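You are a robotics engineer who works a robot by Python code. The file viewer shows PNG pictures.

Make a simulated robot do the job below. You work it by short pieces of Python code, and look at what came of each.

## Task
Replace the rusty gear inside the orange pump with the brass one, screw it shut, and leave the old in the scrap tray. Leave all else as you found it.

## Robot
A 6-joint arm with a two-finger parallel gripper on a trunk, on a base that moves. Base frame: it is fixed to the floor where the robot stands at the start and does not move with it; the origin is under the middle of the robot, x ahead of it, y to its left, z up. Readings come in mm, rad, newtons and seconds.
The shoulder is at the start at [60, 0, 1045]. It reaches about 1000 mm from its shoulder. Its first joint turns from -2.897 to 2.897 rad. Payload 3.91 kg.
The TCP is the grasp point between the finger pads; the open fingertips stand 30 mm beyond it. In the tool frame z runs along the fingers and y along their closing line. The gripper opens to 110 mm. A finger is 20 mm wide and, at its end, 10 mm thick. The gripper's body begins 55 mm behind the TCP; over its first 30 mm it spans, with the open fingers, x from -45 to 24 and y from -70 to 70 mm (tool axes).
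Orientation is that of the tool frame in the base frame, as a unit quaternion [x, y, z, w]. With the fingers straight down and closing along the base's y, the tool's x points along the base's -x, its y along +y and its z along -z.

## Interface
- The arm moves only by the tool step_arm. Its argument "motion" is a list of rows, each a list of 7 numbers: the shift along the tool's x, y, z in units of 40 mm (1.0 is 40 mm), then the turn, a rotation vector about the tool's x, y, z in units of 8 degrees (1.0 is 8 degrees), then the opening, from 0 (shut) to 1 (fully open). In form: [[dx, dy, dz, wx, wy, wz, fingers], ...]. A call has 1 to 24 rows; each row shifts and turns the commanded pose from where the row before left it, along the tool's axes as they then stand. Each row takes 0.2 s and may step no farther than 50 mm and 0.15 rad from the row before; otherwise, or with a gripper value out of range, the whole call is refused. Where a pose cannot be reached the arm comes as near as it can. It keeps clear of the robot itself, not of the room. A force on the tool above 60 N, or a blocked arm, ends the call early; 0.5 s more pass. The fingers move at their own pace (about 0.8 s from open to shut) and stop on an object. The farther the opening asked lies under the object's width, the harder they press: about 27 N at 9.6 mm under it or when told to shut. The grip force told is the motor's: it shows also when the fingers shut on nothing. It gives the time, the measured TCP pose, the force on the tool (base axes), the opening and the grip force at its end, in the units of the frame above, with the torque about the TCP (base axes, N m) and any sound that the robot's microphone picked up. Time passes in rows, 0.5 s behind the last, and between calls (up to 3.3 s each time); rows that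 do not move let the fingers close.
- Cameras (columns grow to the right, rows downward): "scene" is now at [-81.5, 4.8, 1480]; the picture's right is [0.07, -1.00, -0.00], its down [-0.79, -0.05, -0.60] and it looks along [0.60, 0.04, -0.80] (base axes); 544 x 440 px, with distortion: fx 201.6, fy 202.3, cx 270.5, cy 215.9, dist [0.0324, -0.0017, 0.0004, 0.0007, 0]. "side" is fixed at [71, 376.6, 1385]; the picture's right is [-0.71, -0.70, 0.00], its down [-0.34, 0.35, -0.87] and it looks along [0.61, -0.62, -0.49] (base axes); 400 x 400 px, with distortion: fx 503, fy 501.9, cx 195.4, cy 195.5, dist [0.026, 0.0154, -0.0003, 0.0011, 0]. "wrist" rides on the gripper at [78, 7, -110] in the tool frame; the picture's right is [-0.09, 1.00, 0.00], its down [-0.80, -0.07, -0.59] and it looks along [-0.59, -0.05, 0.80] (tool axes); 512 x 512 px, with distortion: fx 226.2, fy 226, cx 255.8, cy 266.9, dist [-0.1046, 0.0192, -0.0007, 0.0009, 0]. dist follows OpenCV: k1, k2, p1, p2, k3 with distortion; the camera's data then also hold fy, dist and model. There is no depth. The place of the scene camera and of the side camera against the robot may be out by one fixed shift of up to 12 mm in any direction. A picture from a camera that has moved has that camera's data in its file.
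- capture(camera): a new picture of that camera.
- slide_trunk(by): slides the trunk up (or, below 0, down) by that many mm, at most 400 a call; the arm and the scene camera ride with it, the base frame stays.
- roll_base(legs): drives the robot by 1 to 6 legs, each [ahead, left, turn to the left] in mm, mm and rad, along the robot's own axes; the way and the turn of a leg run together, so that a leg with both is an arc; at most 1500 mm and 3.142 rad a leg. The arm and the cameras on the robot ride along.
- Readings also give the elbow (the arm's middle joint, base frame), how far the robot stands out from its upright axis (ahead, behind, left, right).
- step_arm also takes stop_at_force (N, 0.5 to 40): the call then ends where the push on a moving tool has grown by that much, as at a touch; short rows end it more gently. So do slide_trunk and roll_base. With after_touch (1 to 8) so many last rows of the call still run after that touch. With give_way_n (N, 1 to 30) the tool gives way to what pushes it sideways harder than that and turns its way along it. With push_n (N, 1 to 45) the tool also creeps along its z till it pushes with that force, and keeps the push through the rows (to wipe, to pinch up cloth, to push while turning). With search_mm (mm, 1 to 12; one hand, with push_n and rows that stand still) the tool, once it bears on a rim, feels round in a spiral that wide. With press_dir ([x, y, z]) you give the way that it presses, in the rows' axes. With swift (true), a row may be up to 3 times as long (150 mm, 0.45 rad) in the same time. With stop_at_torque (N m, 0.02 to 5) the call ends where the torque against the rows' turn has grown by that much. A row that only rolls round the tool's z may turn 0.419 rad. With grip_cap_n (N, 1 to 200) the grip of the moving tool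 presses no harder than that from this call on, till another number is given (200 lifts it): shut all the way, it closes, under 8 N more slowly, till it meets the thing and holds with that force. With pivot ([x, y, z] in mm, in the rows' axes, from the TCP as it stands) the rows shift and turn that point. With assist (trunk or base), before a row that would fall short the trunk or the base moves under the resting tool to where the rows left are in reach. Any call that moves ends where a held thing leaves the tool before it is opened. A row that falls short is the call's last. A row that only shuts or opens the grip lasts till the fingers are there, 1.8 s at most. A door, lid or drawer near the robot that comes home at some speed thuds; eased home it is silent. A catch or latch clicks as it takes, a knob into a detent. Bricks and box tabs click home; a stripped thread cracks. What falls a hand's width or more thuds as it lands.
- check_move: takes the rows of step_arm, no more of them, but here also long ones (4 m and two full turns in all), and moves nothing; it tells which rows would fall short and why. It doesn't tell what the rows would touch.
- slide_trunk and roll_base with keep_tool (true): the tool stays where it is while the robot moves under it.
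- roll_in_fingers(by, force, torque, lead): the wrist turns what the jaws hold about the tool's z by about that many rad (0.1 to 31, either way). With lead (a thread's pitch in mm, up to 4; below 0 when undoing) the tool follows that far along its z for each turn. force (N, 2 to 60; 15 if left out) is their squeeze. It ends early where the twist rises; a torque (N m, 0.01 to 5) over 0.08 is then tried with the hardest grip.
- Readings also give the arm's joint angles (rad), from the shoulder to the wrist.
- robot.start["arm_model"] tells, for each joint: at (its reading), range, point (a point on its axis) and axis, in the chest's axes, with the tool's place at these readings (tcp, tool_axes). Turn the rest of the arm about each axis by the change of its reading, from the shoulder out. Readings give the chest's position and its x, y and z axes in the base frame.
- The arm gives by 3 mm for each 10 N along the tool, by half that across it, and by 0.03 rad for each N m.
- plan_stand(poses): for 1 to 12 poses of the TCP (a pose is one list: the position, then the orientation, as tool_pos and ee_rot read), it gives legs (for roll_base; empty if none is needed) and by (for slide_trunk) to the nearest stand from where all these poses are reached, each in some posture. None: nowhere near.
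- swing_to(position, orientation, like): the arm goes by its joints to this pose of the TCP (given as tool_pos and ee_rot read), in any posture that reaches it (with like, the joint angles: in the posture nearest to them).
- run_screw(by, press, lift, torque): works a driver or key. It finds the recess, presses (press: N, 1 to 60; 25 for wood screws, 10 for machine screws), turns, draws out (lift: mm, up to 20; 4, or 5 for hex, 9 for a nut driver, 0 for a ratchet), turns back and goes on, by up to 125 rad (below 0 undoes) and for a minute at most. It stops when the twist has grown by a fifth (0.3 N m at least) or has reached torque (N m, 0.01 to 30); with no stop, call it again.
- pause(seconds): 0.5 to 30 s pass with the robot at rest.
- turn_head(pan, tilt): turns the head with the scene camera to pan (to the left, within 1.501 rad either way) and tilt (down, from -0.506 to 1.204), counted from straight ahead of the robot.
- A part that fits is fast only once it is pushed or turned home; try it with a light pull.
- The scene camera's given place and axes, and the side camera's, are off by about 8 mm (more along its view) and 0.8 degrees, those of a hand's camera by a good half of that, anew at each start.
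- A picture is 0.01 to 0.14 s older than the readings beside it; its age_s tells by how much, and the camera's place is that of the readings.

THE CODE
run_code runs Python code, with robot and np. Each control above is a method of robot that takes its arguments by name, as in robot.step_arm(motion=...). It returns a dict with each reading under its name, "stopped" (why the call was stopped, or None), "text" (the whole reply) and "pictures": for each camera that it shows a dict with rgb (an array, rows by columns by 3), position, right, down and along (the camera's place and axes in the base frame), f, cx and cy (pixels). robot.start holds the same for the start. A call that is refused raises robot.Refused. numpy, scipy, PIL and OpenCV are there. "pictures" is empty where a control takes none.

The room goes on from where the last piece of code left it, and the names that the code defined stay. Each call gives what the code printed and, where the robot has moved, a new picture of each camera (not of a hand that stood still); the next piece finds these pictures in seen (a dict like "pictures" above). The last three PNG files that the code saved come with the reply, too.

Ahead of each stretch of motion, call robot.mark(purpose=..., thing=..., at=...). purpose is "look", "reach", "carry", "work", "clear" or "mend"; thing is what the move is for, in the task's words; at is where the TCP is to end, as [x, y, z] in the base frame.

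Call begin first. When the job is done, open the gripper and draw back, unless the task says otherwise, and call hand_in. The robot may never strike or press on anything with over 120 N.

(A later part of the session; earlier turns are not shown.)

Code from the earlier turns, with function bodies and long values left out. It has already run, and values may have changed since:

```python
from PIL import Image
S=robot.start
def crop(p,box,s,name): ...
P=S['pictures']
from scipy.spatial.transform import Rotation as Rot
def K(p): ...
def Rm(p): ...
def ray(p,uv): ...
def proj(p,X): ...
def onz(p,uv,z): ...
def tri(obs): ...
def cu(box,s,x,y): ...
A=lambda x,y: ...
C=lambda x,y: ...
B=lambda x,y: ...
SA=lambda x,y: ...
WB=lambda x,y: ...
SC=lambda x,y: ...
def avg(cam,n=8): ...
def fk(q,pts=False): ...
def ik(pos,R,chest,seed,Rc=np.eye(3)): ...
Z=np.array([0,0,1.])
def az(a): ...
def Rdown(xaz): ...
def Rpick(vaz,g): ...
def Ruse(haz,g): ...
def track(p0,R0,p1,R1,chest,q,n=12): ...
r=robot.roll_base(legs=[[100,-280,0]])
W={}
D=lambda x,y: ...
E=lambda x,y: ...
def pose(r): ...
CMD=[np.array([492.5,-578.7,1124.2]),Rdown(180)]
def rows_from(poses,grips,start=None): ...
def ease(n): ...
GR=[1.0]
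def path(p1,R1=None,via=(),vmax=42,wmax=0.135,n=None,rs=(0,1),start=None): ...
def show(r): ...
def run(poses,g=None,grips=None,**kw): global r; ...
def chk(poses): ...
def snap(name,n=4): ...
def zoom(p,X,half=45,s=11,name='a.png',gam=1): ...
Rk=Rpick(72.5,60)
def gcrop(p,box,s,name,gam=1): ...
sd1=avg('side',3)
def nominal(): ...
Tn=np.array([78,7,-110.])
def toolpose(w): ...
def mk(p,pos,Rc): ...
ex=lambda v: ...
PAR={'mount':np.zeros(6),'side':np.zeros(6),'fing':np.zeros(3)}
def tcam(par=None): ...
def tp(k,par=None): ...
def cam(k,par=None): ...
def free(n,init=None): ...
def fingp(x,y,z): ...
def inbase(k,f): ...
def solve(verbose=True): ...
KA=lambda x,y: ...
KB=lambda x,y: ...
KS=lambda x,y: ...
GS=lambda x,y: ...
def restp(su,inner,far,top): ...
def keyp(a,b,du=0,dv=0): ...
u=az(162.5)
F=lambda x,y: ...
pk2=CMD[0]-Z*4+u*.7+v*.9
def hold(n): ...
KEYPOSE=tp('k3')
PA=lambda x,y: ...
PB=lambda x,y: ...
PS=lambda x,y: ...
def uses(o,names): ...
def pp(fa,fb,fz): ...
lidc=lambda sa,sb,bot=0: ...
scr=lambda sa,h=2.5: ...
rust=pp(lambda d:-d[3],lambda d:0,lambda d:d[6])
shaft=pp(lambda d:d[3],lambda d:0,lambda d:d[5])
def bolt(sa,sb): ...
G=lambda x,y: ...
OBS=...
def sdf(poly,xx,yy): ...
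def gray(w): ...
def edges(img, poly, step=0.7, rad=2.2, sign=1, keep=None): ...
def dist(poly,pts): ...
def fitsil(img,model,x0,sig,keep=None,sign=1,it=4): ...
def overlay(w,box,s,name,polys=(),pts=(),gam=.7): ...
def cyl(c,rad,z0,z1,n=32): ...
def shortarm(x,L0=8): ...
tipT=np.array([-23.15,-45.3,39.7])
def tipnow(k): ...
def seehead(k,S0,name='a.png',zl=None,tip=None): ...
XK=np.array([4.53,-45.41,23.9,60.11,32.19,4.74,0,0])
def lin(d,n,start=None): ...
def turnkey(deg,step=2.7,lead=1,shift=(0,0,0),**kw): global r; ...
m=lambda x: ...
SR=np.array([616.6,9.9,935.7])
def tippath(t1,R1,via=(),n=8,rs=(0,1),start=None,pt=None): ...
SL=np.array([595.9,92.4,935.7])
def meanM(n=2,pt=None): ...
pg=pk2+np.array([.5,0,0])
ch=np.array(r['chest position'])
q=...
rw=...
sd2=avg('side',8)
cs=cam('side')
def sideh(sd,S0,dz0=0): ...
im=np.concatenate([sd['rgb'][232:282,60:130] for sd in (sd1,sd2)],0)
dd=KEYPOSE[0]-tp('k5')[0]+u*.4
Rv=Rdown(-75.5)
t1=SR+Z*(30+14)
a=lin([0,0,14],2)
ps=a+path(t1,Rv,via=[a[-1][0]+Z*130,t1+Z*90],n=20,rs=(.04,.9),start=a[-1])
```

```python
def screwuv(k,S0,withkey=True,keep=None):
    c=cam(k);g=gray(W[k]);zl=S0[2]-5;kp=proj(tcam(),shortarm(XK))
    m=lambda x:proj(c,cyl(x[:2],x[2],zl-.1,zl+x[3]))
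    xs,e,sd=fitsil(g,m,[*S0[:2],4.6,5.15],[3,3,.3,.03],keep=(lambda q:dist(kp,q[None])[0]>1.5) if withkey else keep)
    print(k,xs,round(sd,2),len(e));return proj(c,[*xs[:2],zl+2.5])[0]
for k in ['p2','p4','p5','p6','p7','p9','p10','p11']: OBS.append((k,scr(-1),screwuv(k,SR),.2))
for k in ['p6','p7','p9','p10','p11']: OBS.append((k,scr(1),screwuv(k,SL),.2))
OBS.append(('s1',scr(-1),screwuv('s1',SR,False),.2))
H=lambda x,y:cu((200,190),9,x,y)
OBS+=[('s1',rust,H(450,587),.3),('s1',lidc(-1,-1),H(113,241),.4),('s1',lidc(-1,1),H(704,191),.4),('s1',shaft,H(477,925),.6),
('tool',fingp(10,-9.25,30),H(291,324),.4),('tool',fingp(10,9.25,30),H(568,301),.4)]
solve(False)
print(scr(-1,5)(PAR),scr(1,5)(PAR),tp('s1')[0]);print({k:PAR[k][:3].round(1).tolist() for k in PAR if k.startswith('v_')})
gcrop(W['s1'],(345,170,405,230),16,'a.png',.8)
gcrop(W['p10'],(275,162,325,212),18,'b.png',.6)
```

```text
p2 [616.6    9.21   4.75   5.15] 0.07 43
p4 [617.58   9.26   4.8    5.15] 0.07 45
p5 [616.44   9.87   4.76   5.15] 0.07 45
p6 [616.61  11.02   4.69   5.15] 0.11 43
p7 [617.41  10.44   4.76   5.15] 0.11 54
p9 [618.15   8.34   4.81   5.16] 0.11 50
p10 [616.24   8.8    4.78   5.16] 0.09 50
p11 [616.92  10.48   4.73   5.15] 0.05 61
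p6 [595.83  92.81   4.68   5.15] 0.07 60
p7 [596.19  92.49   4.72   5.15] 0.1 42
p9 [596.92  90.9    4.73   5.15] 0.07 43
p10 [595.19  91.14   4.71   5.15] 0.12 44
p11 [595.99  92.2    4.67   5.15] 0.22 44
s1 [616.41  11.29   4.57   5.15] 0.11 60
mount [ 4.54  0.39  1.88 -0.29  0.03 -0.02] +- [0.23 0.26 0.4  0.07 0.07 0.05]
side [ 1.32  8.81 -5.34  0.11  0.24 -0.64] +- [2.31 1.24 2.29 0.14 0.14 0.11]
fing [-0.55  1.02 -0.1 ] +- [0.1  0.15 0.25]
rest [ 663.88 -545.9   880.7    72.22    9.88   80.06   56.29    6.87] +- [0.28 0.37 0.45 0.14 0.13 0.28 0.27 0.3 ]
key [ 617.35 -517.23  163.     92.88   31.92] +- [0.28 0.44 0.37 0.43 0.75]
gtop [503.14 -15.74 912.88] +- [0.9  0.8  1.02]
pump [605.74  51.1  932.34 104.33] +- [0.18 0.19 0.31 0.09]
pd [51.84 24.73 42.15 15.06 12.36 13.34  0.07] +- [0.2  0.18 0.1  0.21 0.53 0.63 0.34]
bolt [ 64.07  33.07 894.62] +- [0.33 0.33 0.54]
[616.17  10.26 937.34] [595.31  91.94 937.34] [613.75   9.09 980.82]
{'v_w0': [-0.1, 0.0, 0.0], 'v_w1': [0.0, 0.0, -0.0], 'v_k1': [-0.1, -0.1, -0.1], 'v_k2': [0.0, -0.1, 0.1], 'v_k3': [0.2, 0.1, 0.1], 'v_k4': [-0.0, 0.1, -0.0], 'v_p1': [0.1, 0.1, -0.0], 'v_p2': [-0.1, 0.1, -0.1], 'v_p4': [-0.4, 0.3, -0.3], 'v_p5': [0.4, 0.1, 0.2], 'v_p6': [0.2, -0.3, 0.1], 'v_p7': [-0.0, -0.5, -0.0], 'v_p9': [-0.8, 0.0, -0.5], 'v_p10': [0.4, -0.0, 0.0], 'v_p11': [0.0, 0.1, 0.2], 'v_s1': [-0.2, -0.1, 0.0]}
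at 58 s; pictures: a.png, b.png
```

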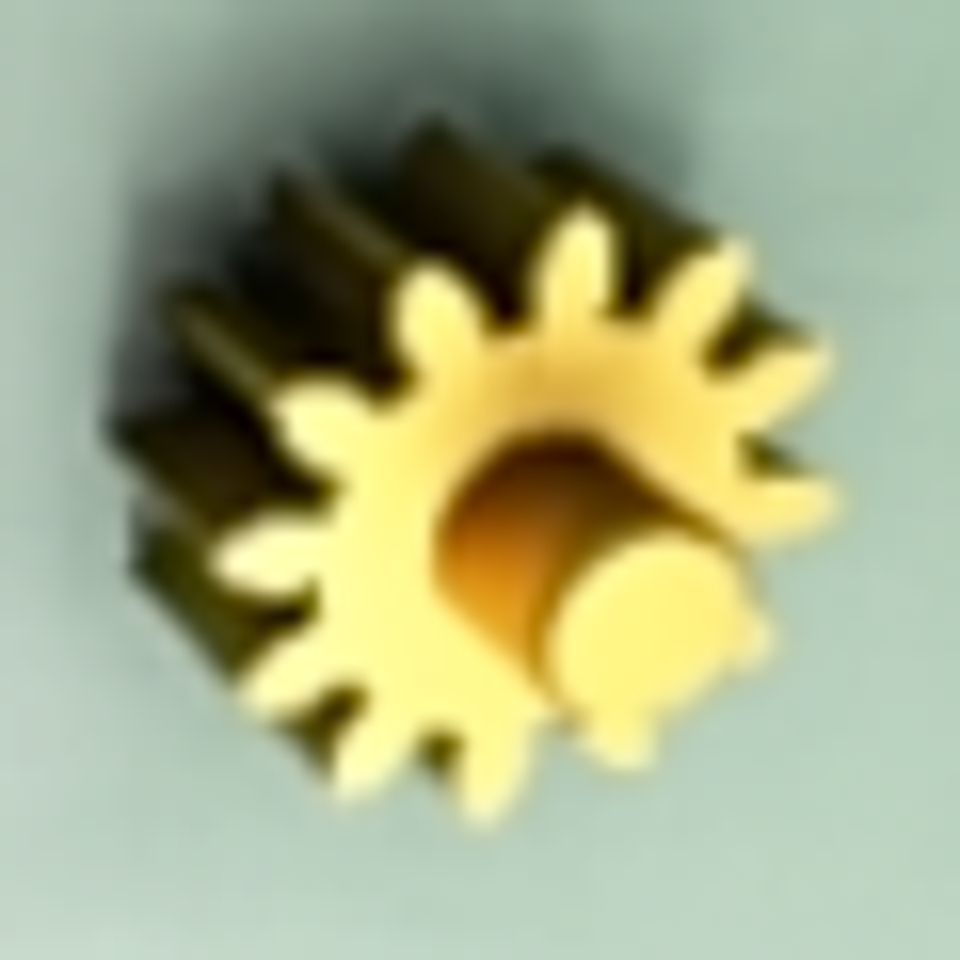

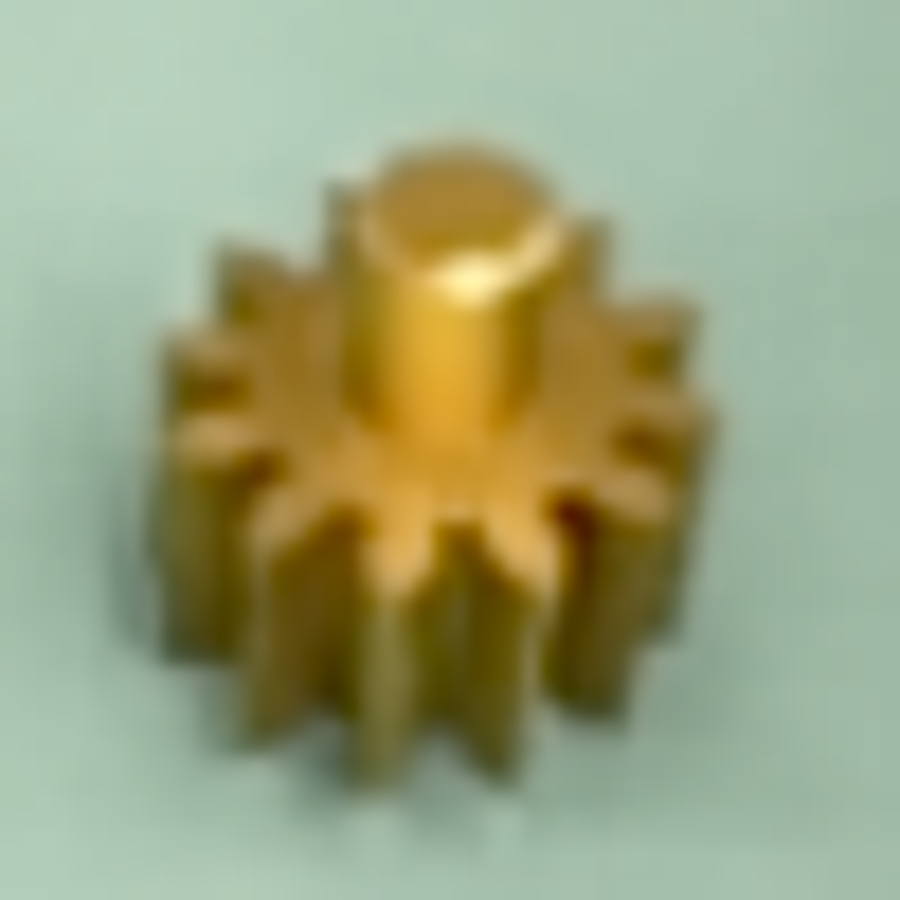

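```python
SR=scr(-1,5)(PAR);SL=scr(1,5)(PAR);ZL=PAR['pump'][2]
CMD[0],CMD[1]=tp('s1')
t1=np.r_[SR[:2],ZL+31]
run(path(t1,Rv,via=[t1+Z*10],n=4),16.5/110,stop_at_force=4)
snap('s2')
def seescrew(k,S0,name='a.png',zt=None):
    c=cam(k);g=gray(W[k]);p,R=tp(k);zt=S0[2] if zt is None else zt
    m=lambda x:proj(c,cyl(x[:2],x[2],zt-5.1,zt-5+x[3]))
    xs,e,sd=fitsil(g,m,[*S0[:2],4.55,5.15],[3,3,.3,.03])
    print(k,'head',xs,round(sd,2),len(e),'tcp',p,'head-tcp',xs[:2]-(p+R@[0,0,28])[:2])
    overlay(W[k],(220,205,280,265),15,name,[m(xs)],e,.5);return np.r_[xs[:2]-(p+R@[0,0,28])[:2],0]
d=seescrew('s2',SR)
gcrop(avg('side',2),(75,205,145,275),13,'b.png',.7)
```

```text
t 59.1 pos [616.8  10.3 962. ] err [ 0.63  0.04 -1.34] rot err(deg) [-0.07 -0.09 -0.12] F [-0.2, 0.4, 0.2] M [0.02, -0.02, 0.03] gap 18.5 grip 0.1 q [-0.682, 0.738, 0.0, 1.368, -0.003, 1.031, -1.138] chest z 1044.2 stopped None
{"joints allow a turn about the tool's z of": [4.014, -1.745]}
s2 head [616.12   9.84   4.66   5.14] 0.19 67 tcp [617.65  10.15 963.45] head-tcp [-1.65 -0.26]
at 59 s; pictures: scene, wrist, side, a.png, b.png
```

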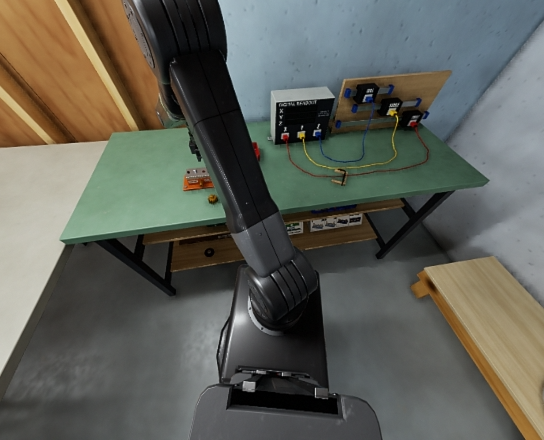

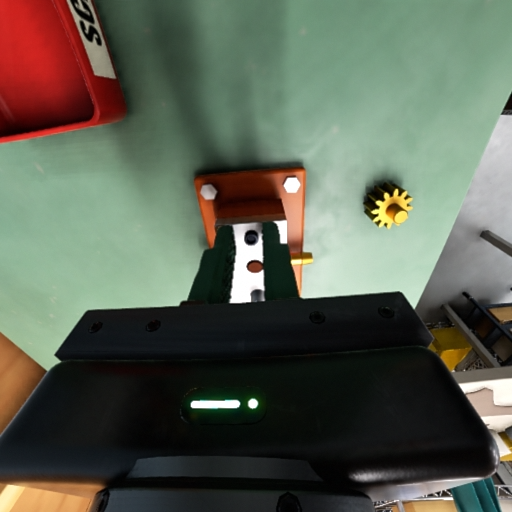

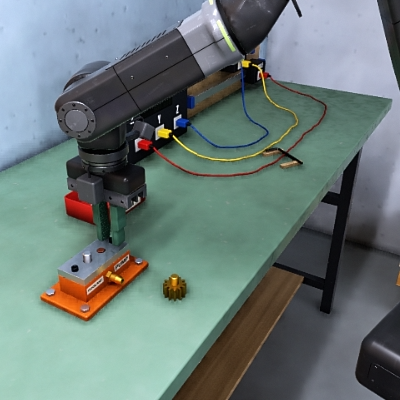

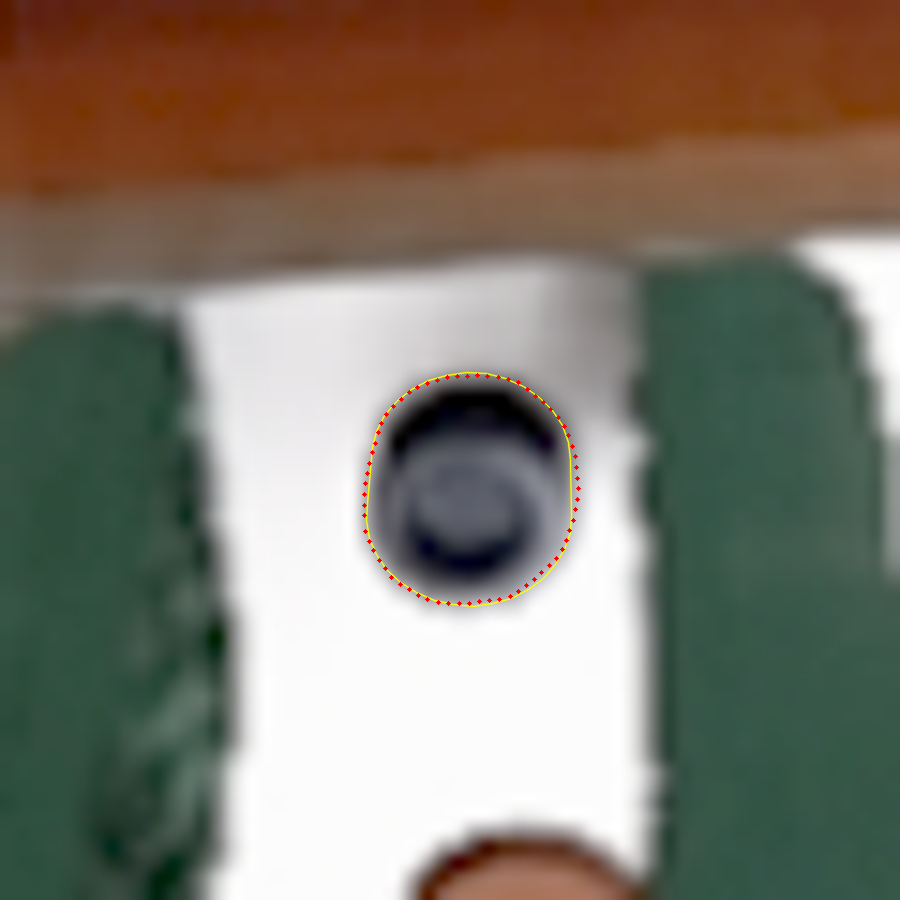

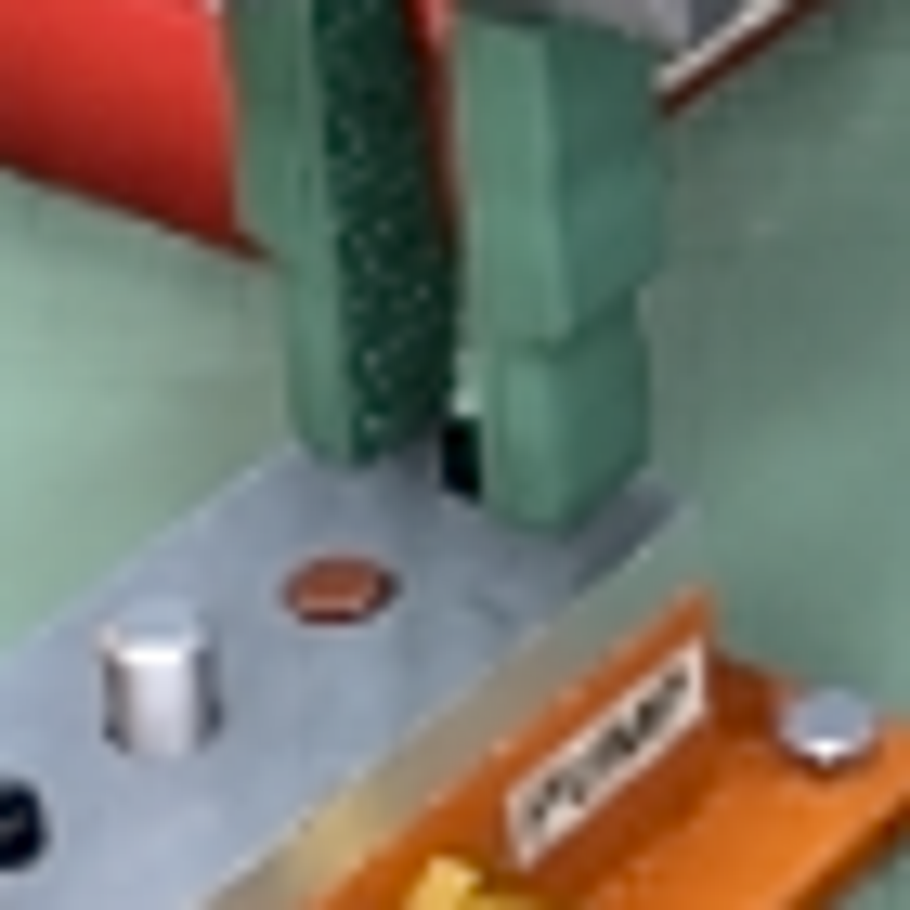

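```python
robot.mark(purpose="work",thing="unscrew the right lid screw",at=[616.2,10.3,968.])
a=lin(d,1)
run(a+[a[-1]]*3,grips=[18/110,0,0,0],grip_cap_n=15)
snap('s3');gcrop(W['s3'],(220,205,280,265),15,'a.png',.5)
def fktip(r):
    T,RT=fk(np.array(r['joint angles']));Rc=np.array(r['chest axes']).T
    return np.array(r['chest position'])+Rc@T,Rc@RT
for k in W:
    if 'joint angles' in W[k]['r']:
        w=W[k];R=tp(k)[1];print(k,'read',np.array(w['r']['tool_pos'])-tp(k)[0],'cam',w['position']-R@Tn-tp(k)[0],'fk',fktip(w['r'])[0]-tp(k)[0],'fk0',fk(np.array(w['r']['joint angles']))[0]+[99,-278,1044.4]-tp(k)[0])
```

```text
t 60.6 pos [614.9  10.4 963.6] err [0.38 0.4  0.26] rot err(deg) [ 0.07  0.09 -0.12] F [0.0, -1.0, 0.3] M [-0.01, -0.03, -0.01] gap 8.8 grip 17.1 q [-0.682, 0.737, 0.0, 1.372, 0.003, 1.031, -1.141] chest z 1044.2 stopped None
{'mean force': [-0.51, -0.23, -0.06], "joints allow a turn about the tool's z of": [4.014, -1.745]}
w0 read [0.51 0.11 0.02] cam [-0.41 -0.15 -0.08] fk [0.37 1.53 0.97] fk0 [  97.83 -275.71    1.  ]
k1 read [ 0.08 -0.05 -0.3 ] cam [0.09 0.19 0.5 ] fk [-0.23  1.52 -0.6 ] fk0 [-1.42  2.42  0.95]
k2 read [ 0.21  0.62 -0.27] cam [-0.21 -0.39 -0.01] fk [ 0.17  2.2  -1.04] fk0 [-1.16  3.15  0.66]
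k3 read [-0.62  0.59 -0.39] cam [ 0.3  -0.78  0.11] fk [0.26 0.78 0.04] fk0 [-1.05  1.73  1.74]
k4 read [-0.28  0.3  -0.21] cam [ 0.29 -0.55  0.28] fk [ 0.35  2.32 -0.36] fk0 [-1.03  3.21  1.33]
p1 read [ 0.31  0.45 -0.17] cam [-0.46 -0.69  0.22] fk [-1.58  1.51  0.56] fk0 [-1.06 -0.63  1.35]
p2 read [-0.29  0.15 -0.44] cam [ 0.4  -0.32  0.56] fk [-1.46  1.28  0.45] fk0 [-1.11 -0.91  1.33]
p3 read [-0.22  0.07 -0.29] cam [ 0.22 -0.07  0.29] fk [-1.16 -0.09 -0.18] fk0 [-0.8  -2.27  0.8 ]
p4 read [ 0.27 -0.05  0.67] cam [ 0.41 -0.51 -0.17] fk [-0.98  1.32 -0.1 ] fk0 [-0.15 -0.29  0.36]
p5 read [ 0.04 -0.58 -0.04] cam [-0.82  0.39 -0.42] fk [-1.51  1.35  0.33] fk0 [-0.78 -0.36  0.81]
p6 read [ 0.49  0.4  -0.55] cam [-0.97  0.25  0.27] fk [ 0.76  2.48 -0.4 ] fk0 [-0.24  0.15  0.27]
p7 read [ 0.29  1.17 -0.31] cam [-0.28 -0.27  0.37] fk [-1.01  1.36 -1.09] fk0 [-0.08 -0.34  0.06]
p8 read [-0.02  0.01 -0.68] cam [ 0.02 -0.01  0.68] fk [-0.89  0.68 -0.59] fk0 [ 0.14 -1.02  0.7 ]
p9 read [0.62 0.74 0.01] cam [ 0.89 -0.77  0.88] fk [-0.59  0.94 -0.2 ] fk0 [-0.02 -1.06  0.74]
p10 read [-0.89  0.98 -0.27] cam [ 0.08 -0.94  0.21] fk [-0.24 -0.08  0.07] fk0 [ 0.38 -1.75  0.91]
p11 read [ 0.54  0.39 -0.26] cam [-0.56 -0.49 -0.23] fk [-0.43  1.45 -0.36] fk0 [-0.17 -0.18  0.02]
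k5 read [-0.46  0.02 -0.32] cam [ 0.46 -0.02  0.32] fk [-1.33  0.39  1.07] fk0 [-1.25  1.15  2.54]
k6 read [ 0.06  0.45 -0.85] cam [-0.06 -0.45  0.85] fk [-1.09  2.   -1.4 ] fk0 [-1.01  2.84  0.09]
s1 read [ 0.45  0.21 -0.22] cam [-0.08 -0.1   0.19] fk [-1.45  0.59 -0.43] fk0 [-0.89 -0.54  0.6 ]
s2 read [-0.85  0.15 -1.45] cam [ 0.85 -0.15  1.45] fk [-1.02  1.69  0.28] fk0 [-0.53  0.48  1.4 ]
s3 read [-0.05 -0.15  0.13] cam [ 0.05  0.15 -0.13] fk [-0.5   0.95 -0.58] fk0 [ 0.08 -0.26  0.45]
at 61 s; pictures: scene, wrist, side, a.png
```

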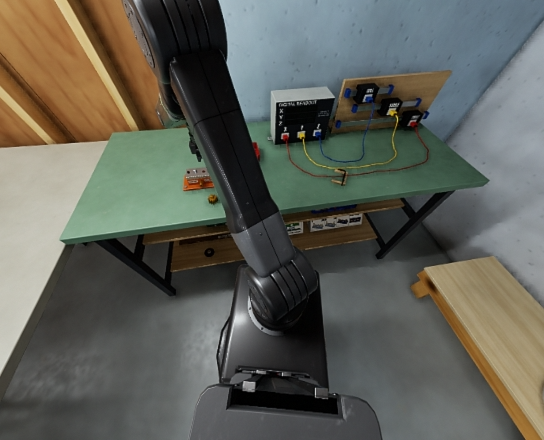

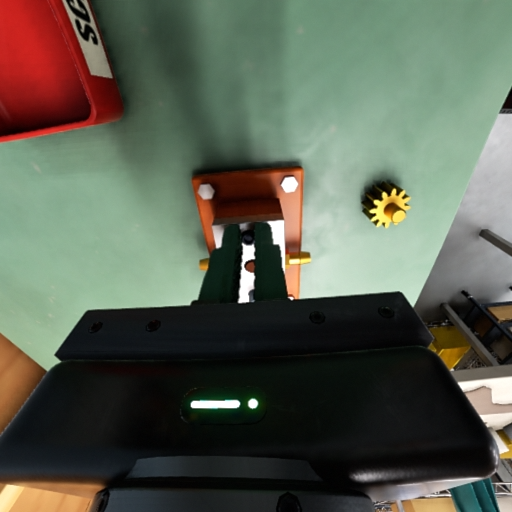

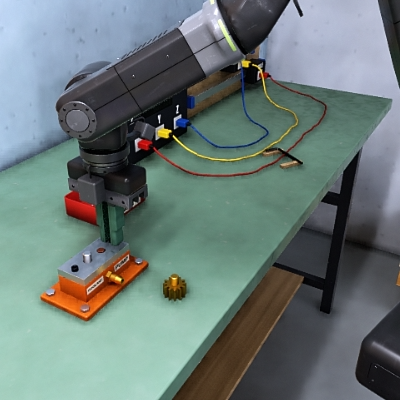

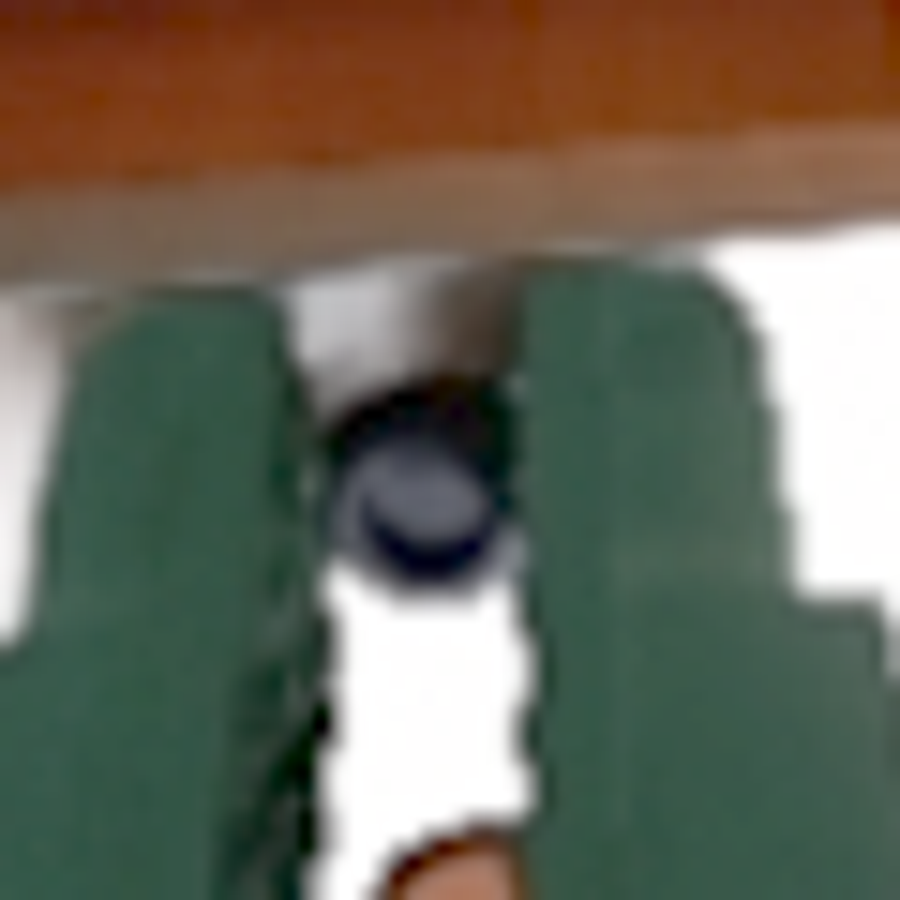

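```python
r=robot.roll_in_fingers(by=-12.6,force=15,lead=-0.8);show(r);print(r['text'][-500:])
snap('s4');gcrop(W['s4'],(220,205,280,265),15,'a.png',.5)
sd3=avg('side',3);gcrop(sd3,(75,205,145,275),13,'b.png',.7)
```

```text
t 89.0 pos [615.1  10.3 967.3] err [0.58 0.3  3.96] rot err(deg) [0.42 0.54 2.49] F [0.7, 0.7, 0.1] M [0.02, -0.02, 0.01] gap 15.8 grip 0.0 q [-0.679, 0.733, 0.0, 1.365, 0.012, 1.044, -1.197] chest z 1044.3 stopped None
{'mean force': [-0.16, 0.48, -2.63], 'fingers rolled': -12.601, 'strokes': 5}
mean force: [-0.16, 0.48, -2.63]
moment: [0.02, -0.02, 0.01]
finger_gap: 15.8
grasp_force: 0.0
joint angles: [-0.679, 0.733, 0.0, 1.365, 0.012, 1.044, -1.197]
elbow: [352.1, -121.5, 1398.5]
trunk travel left (down, up): [-460.0, 80.0]
robot x, y, heading: [98.6, -277.9, -0.002]
stands out: [579.0, 280.0, 395.0, 280.0]
chest position: [98.5, -276.8, 1044.3]
chest axes: [[1.0, 0.0, -0.001], [0.0, 1.0, -0.0011], [0.001, 0.0011, 1.0]]
head pan, tilt: [0.068, 0.922]
fingers rolled: -12.601
strokes: 5
at 89 s; pictures: scene, wrist, side, a.png, b.png
```

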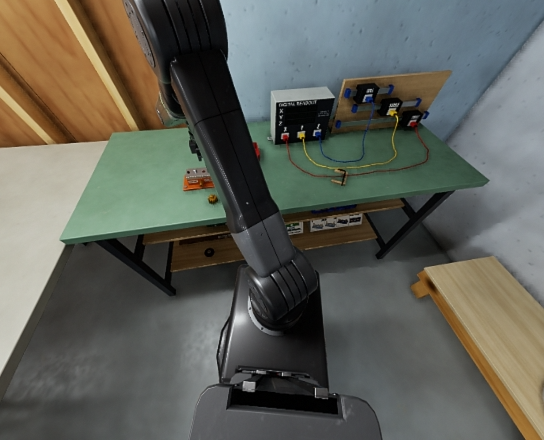

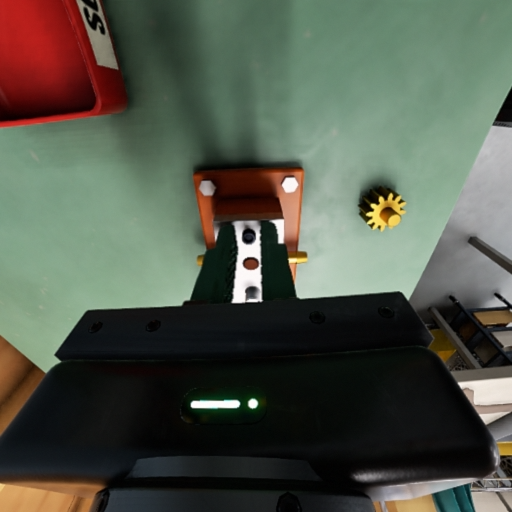

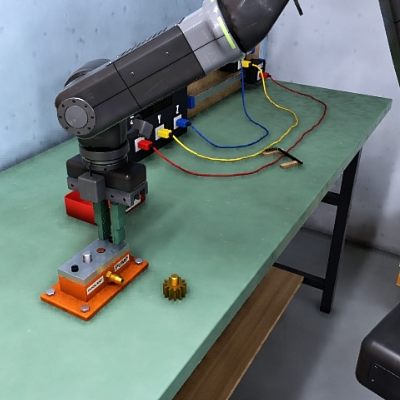

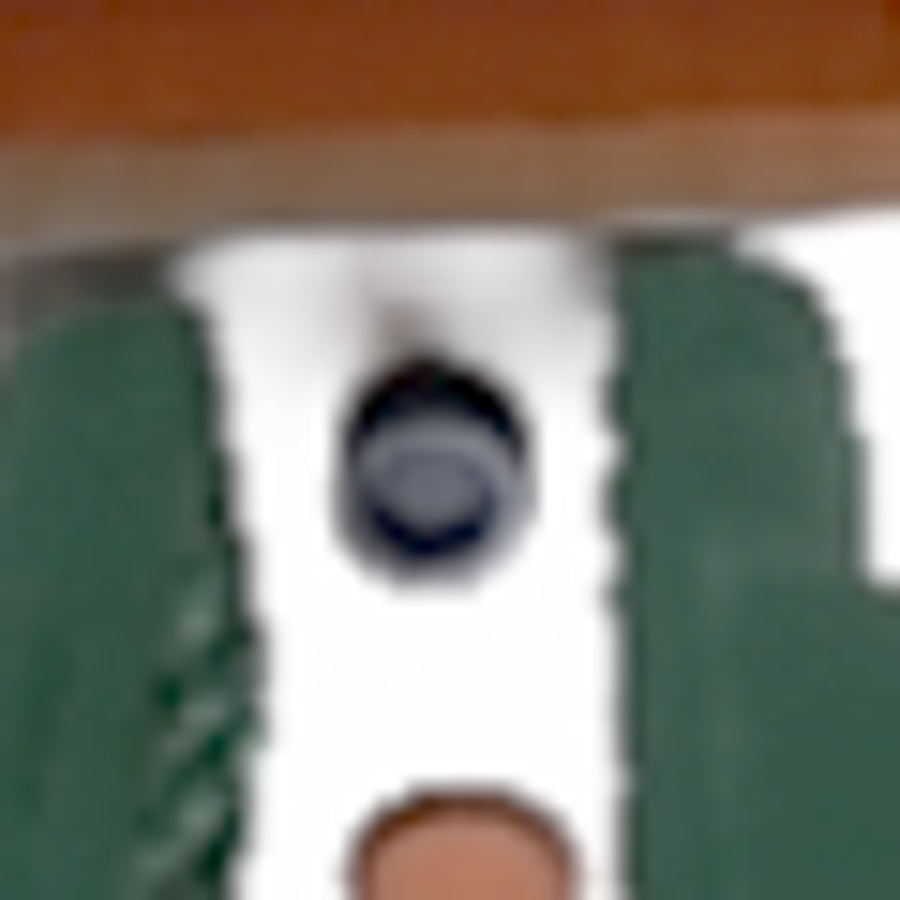

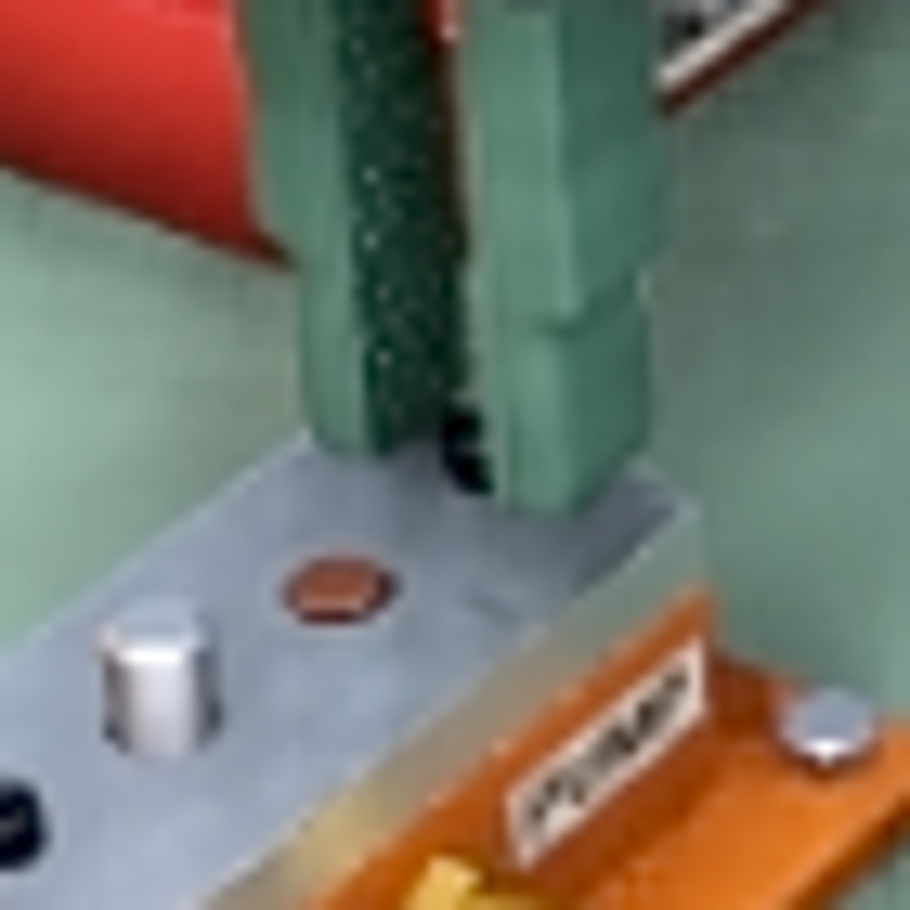

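```python
def rustoff(k):
    c=cam(k);w=W[k]['rgb'].astype(float);g=w[...,2];X=rust(PAR)
    m=lambda x:proj(c,cyl(x[:2],x[2],X[2]-.01,X[2]))
    xs,e,sd=fitsil(g,m,[*X[:2],6.3],[3,3,1]);return xs[:2]-X[:2],xs[2],sd
def rise(k,S0,h0=0,off=None):
    c=cam(k);g=gray(W[k]);o=rustoff(k)[0] if off is None else off;p,R=tp(k);y=R[:2,1]
    m=lambda x:proj(c,cyl(S0[:2]+o+y*x[0],x[2],S0[2]-5.1+x[1],S0[2]+.15+x[1]))
    xs,e,sd=fitsil(g,m,[0,h0,4.6],[2,5,.3]);print(k,'off',o,'lat,rise,r',xs,round(sd,2),'overlap',S0[2]+xs[1]-(p[2]-30),'head-tcp',S0[:2]+o+y*xs[0]-(p+R@[0,0,28])[:2]);return xs[1]
rise('s1',SR);rise('s2',SR);rise('s4',SR,1.6);print(tp('s4')[0])
```

```text
s1 off [-0.04 -0.33] lat,rise,r [-0.18  0.75  4.52] 0.11 overlap -12.738848960206724 head-tcp [2.46 0.94]
s2 off [ 0.   -0.71] lat,rise,r [0.02 0.51 4.64] 0.19 overlap 4.3961007170602215 head-tcp [-1.62 -0.55]
s4 off [-0.97 -0.11] lat,rise,r [0.06 2.14 4.71] 0.17 overlap 2.2560959998943417 head-tcp [ 0.1 -0.1]
[615.24  10.01 967.22]
at 89 s; pictures: none, as the robot has not moved
```

```python
CMD[0],CMD[1]=tp('s4')
run(lin([0,0,-3.2],1),15.8/110)
r=robot.roll_in_fingers(by=-22,force=15,lead=-0.8);show(r)
snap('s5');gcrop(W['s5'],(220,205,280,265),15,'a.png',.5)
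sd3=avg('side',3);gcrop(sd3,(75,205,145,275),13,'b.png',.7)
```

```text
t 89.7 pos [615.5  10.8 963.9] err [ 0.26  0.79 -0.12] rot err(deg) [-0.05  0.14 -0.01] F [0.9, 0.4, 0.3] M [0.0, 0.03, 0.0] gap 15.8 grip 0.0 q [-0.679, 0.738, 0.0, 1.367, 0.012, 1.038, -1.197] chest z 1044.2 stopped None
{"joints allow a turn about the tool's z of": [4.189, -1.745]}
t 132.9 pos [616.3   9.8 971.7] err [ 1.06 -0.21  7.68] rot err(deg) [ 0.88  0.63 81.02] F [0.6, 0.3, -0.2] M [0.01, 0.02, 0.01] gap 8.8 grip 17.0 q [-0.679, 0.733, 0.0, 1.349, 0.017, 1.079, -2.611] chest z 1044.2 stopped it has come off its thread and is still held
{'fingers rolled': -20.246, 'strokes': 7}
at 133 s; pictures: scene, wrist, side, a.png, b.png
```

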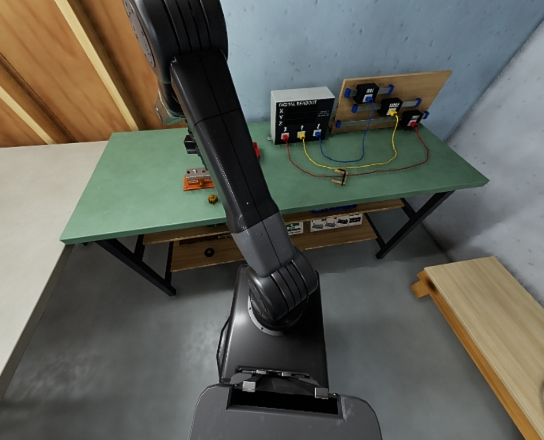

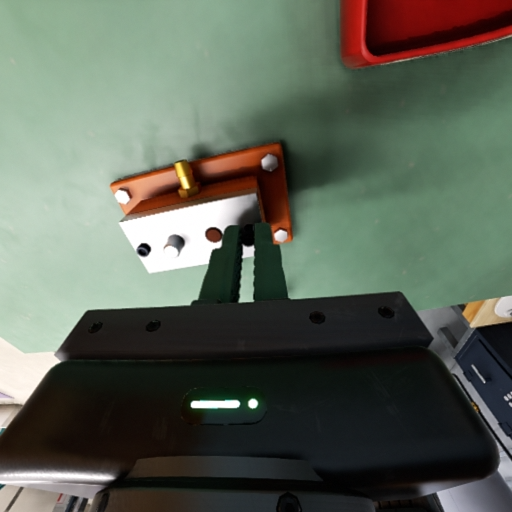

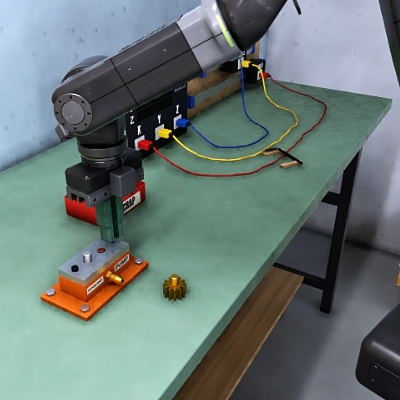

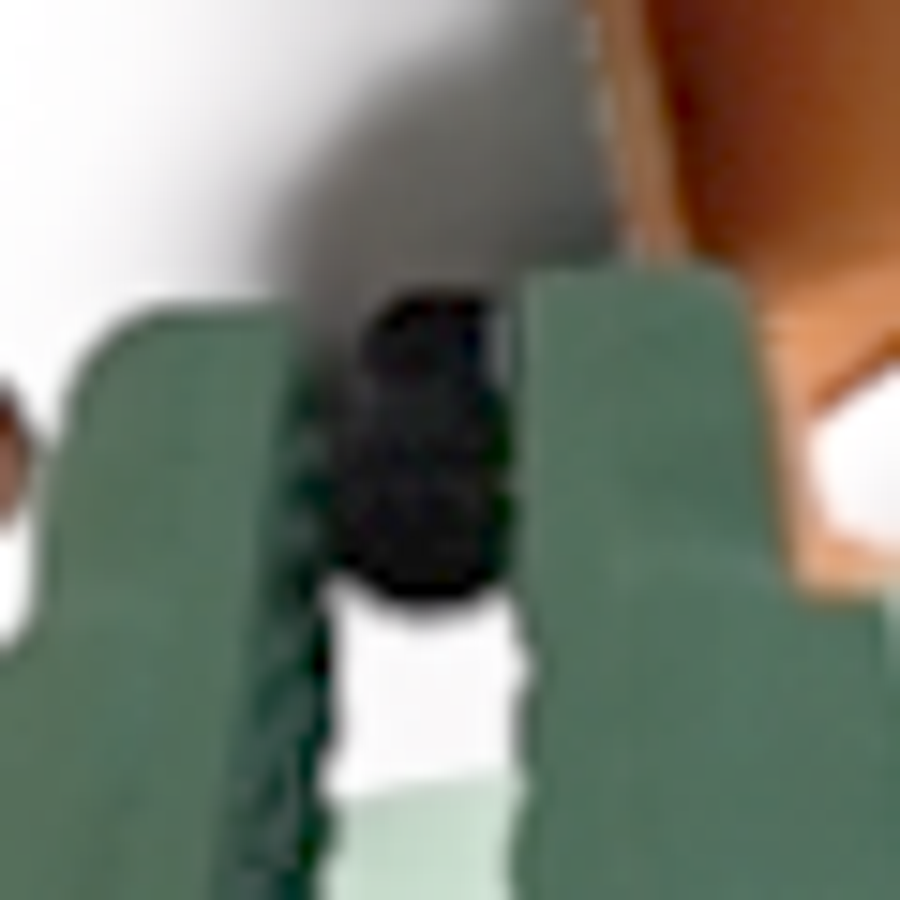

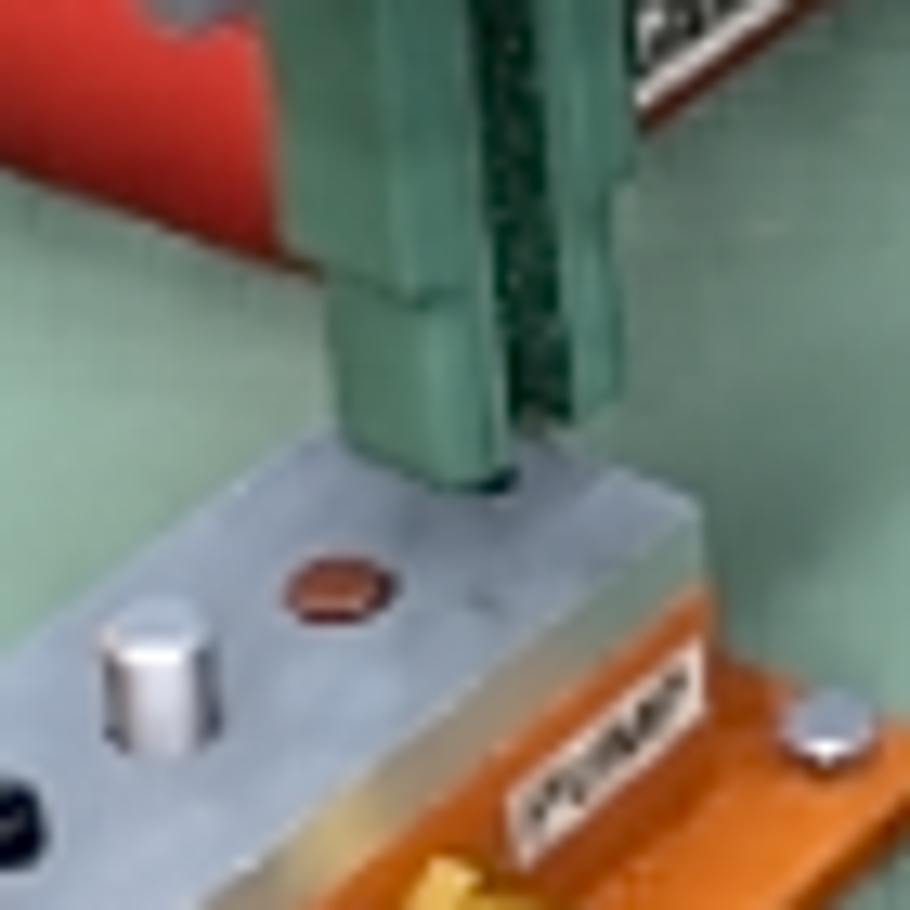

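```python
CMD[0],CMD[1]=tp('s5');print(CMD[0],CMD[1][:,2])
robot.mark(purpose="clear",thing="leave the right screw loose in its lid hole",at=[616.2,10.3,967.])
a=lin([0,0,-4.3],3)
run(a+[a[-1]]*2,grips=[0]*4+[16/110],stop_at_force=3)
print(r['finger_gap'])
if r['finger_gap']<12: run(hold(1),16/110)
robot.mark(purpose="reach",thing="left lid screw",at=[595.3,91.9,963.3])
t1=np.r_[SL[:2],ZL+30+9]
a=lin([0,0,7],1)
ps=a+path(t1,Rv,via=[a[-1][0]+Z*18,t1+Z*25],n=13,start=a[-1]);print(np.array([p for p,R in ps]))
run(ps,16/110)
snap('s6');d=seescrew('s6',SL)
sd3=avg('side',3);gcrop(sd3,(55,215,145,285),11,'b.png',.7)
```

```text
[615.43  10.16 971.64] [-0.02  0.   -1.  ]
t 134.2 pos [616.1  11.3 966.7] err [ 0.67  1.14 -0.64] rot err(deg) [-0.16  0.06  0.06] F [-0.4, 0.1, -0.3] M [-0.01, -0.01, 0.0] gap 15.8 grip 0.0 q [-0.679, 0.74, 0.0, 1.351, 0.017, 1.072, -2.611] chest z 1044.2 stopped None
{'mean force': [0.28, -0.43, 0.05], "joints allow a turn about the tool's z of": [5.585, -0.349]}
15.8
[[615.43  10.16 974.34]
 [615.39  10.36 975.85]
 [614.79  12.77 979.62]
 [613.24  19.08 983.52]
 [610.98  28.26 986.46]
 [608.65  37.75 988.12]
 [606.28  47.34 988.88]
 [603.92  56.96 988.85]
 [601.56  66.54 987.95]
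 [599.24  75.96 985.94]
 [597.06  84.83 982.17]
 [595.72  90.27 977.1 ]
 [595.33  91.84 972.85]
 [595.31  91.94 971.34]]
t 137.5 pos [595.6  92.9 969.8] err [ 0.29  0.96 -1.54] rot err(deg) [-0.    0.    0.13] F [0.0, 0.1, 0.3] M [0.02, 0.0, 0.0] gap 15.8 grip 0.1 q [-0.817, 0.787, 0.0, 1.255, 0.0, 1.1, -1.009] chest z 1044.2 stopped None
{"joints allow a turn about the tool's z of": [4.014, -1.92]}
s6 head [594.67  92.01   4.67   5.14] 0.21 65 tcp [595.16  92.18 970.15] head-tcp [-0.49 -0.17]
at 137 s; pictures: scene, wrist, side, a.png, b.png
```

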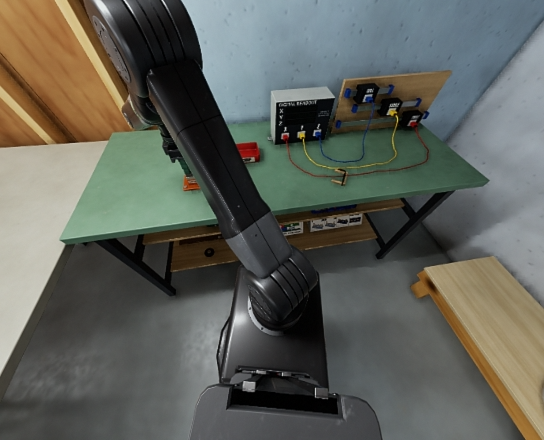

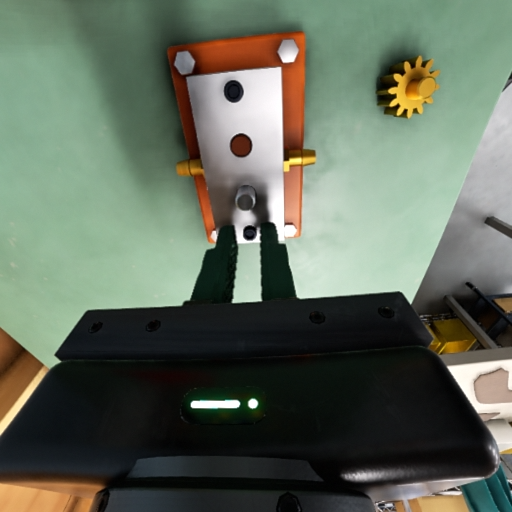

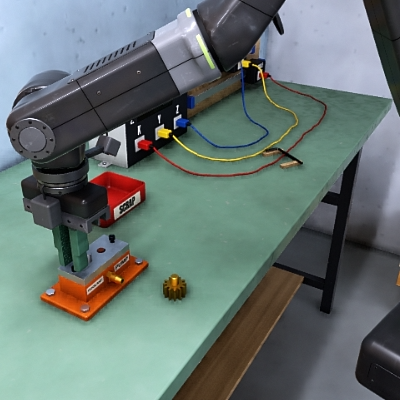

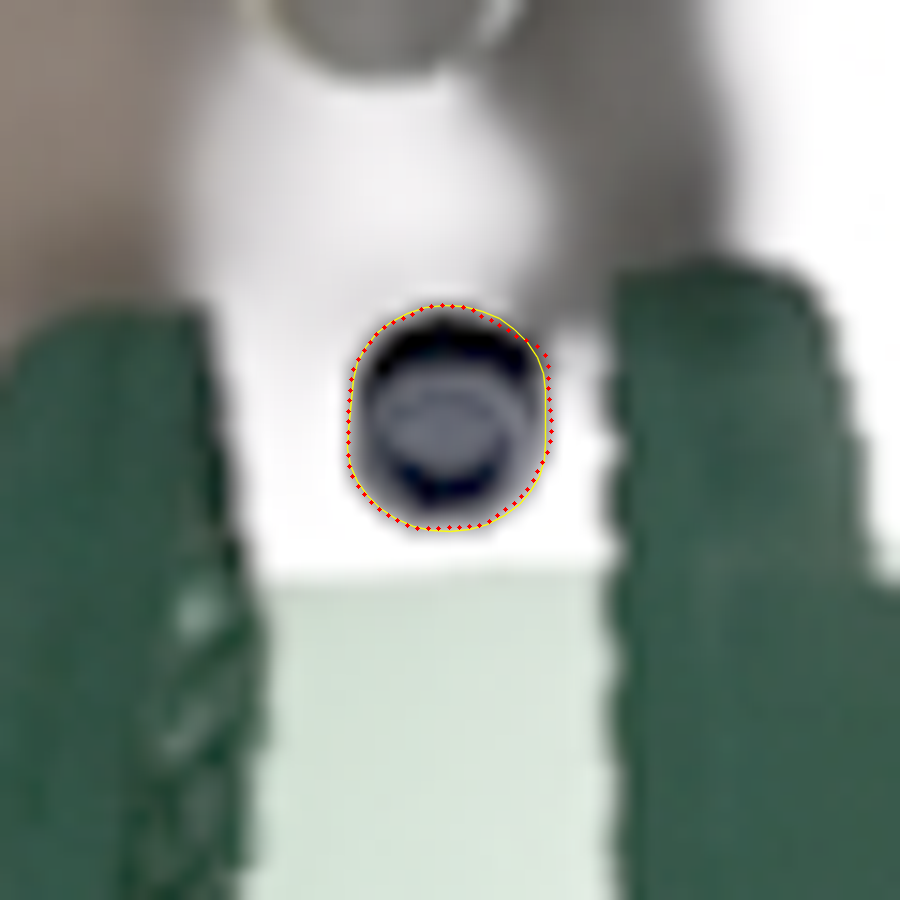

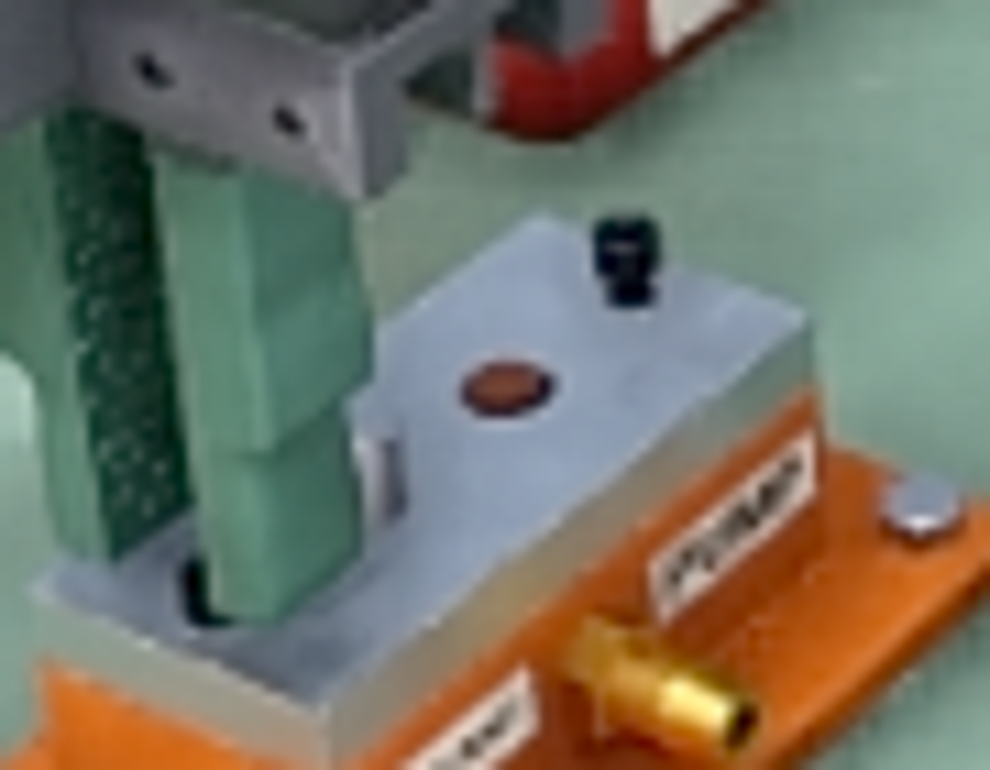

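```python
OPEN=12.6/110
run(lin([-.5,.1,-6.6],3),OPEN,stop_at_force=4)
robot.mark(purpose="work",thing="unscrew the left lid screw",at=[595.3,91.9,968.])
def rollrows(ang,g,dz=0):
    s=np.sign(ang);e=min(.14,abs(ang)/2);mid=abs(ang)-2*e;n=int(np.ceil(mid/.41));U=np.radians(8)
    return [[0,0,dz/80,0,0,float(s*e/U),g]]+[[0,0,0,0,0,float(s*mid/max(n,1)/U),g]]*n+[[0,0,dz/80,0,0,float(s*e/U),g]]
def runrows(rows,quiet=False,**kw):
    global r
    r=robot.step_arm(motion=[list(map(float,x)) for x in rows],**kw)
    for x in rows:
        CMD[0]=CMD[0]+CMD[1]@np.array(x[:3])*40;CMD[1]=CMD[1]@Rot.from_rotvec(np.array(x[3:6])*np.radians(8)).as_matrix()
    GR[0]=rows[-1][6]
    print('t',r['time'],r['tool_pos'],'F',r['contact_force'],'M',r['moment'],'gap',r['finger_gap'],'q6',r['joint angles'][6],r['stopped'],{k:v for k,v in r.items() if k not in S and not k.startswith('joints allow')})
    if r['stopped']: CMD[0],CMD[1]=pose(r)
    return not r['stopped']
grow=lambda g:[[0,0,0,0,0,0,g]]
ok=runrows(rollrows(2.75-r['joint angles'][6],OPEN)+grow(0),grip_cap_n=15)
snap('s7');gcrop(W['s7'],(210,195,290,295),10,'a.png',.5)
if ok and np.linalg.norm(r['contact_force'])<6:
    runrows(rollrows(-5.5,0,-.7)+grow(OPEN))
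    snap('s8');gcrop(W['s8'],(210,195,290,295),10,'b.png',.5)
```

```text
t 138.4 pos [595.7  92.4 963.9] err [ 0.89  0.36 -0.84] rot err(deg) [-0.09  0.07  0.13] F [-0.5, -0.8, -0.9] M [0.0, 0.02, 0.04] gap 12.8 grip 0.1 q [-0.817, 0.796, 0.0, 1.257, 0.0, 1.091, -1.009] chest z 1044.2 stopped None
{"joints allow a turn about the tool's z of": [4.014, -1.92]}
t 141.7 [595.2, 92.6, 964.4] F [-0.5, -1.8, -0.1] M [-0.07, -0.01, 0.01] gap 9.0 q6 2.751 None {}
t 145.4 [595.1, 93.5, 963.7] F [-0.2, -0.3, -0.3] M [-0.03, 0.02, 0.0] gap 12.8 q6 -2.752 None {}
at 145 s; pictures: scene, wrist, side, a.png, b.png
```

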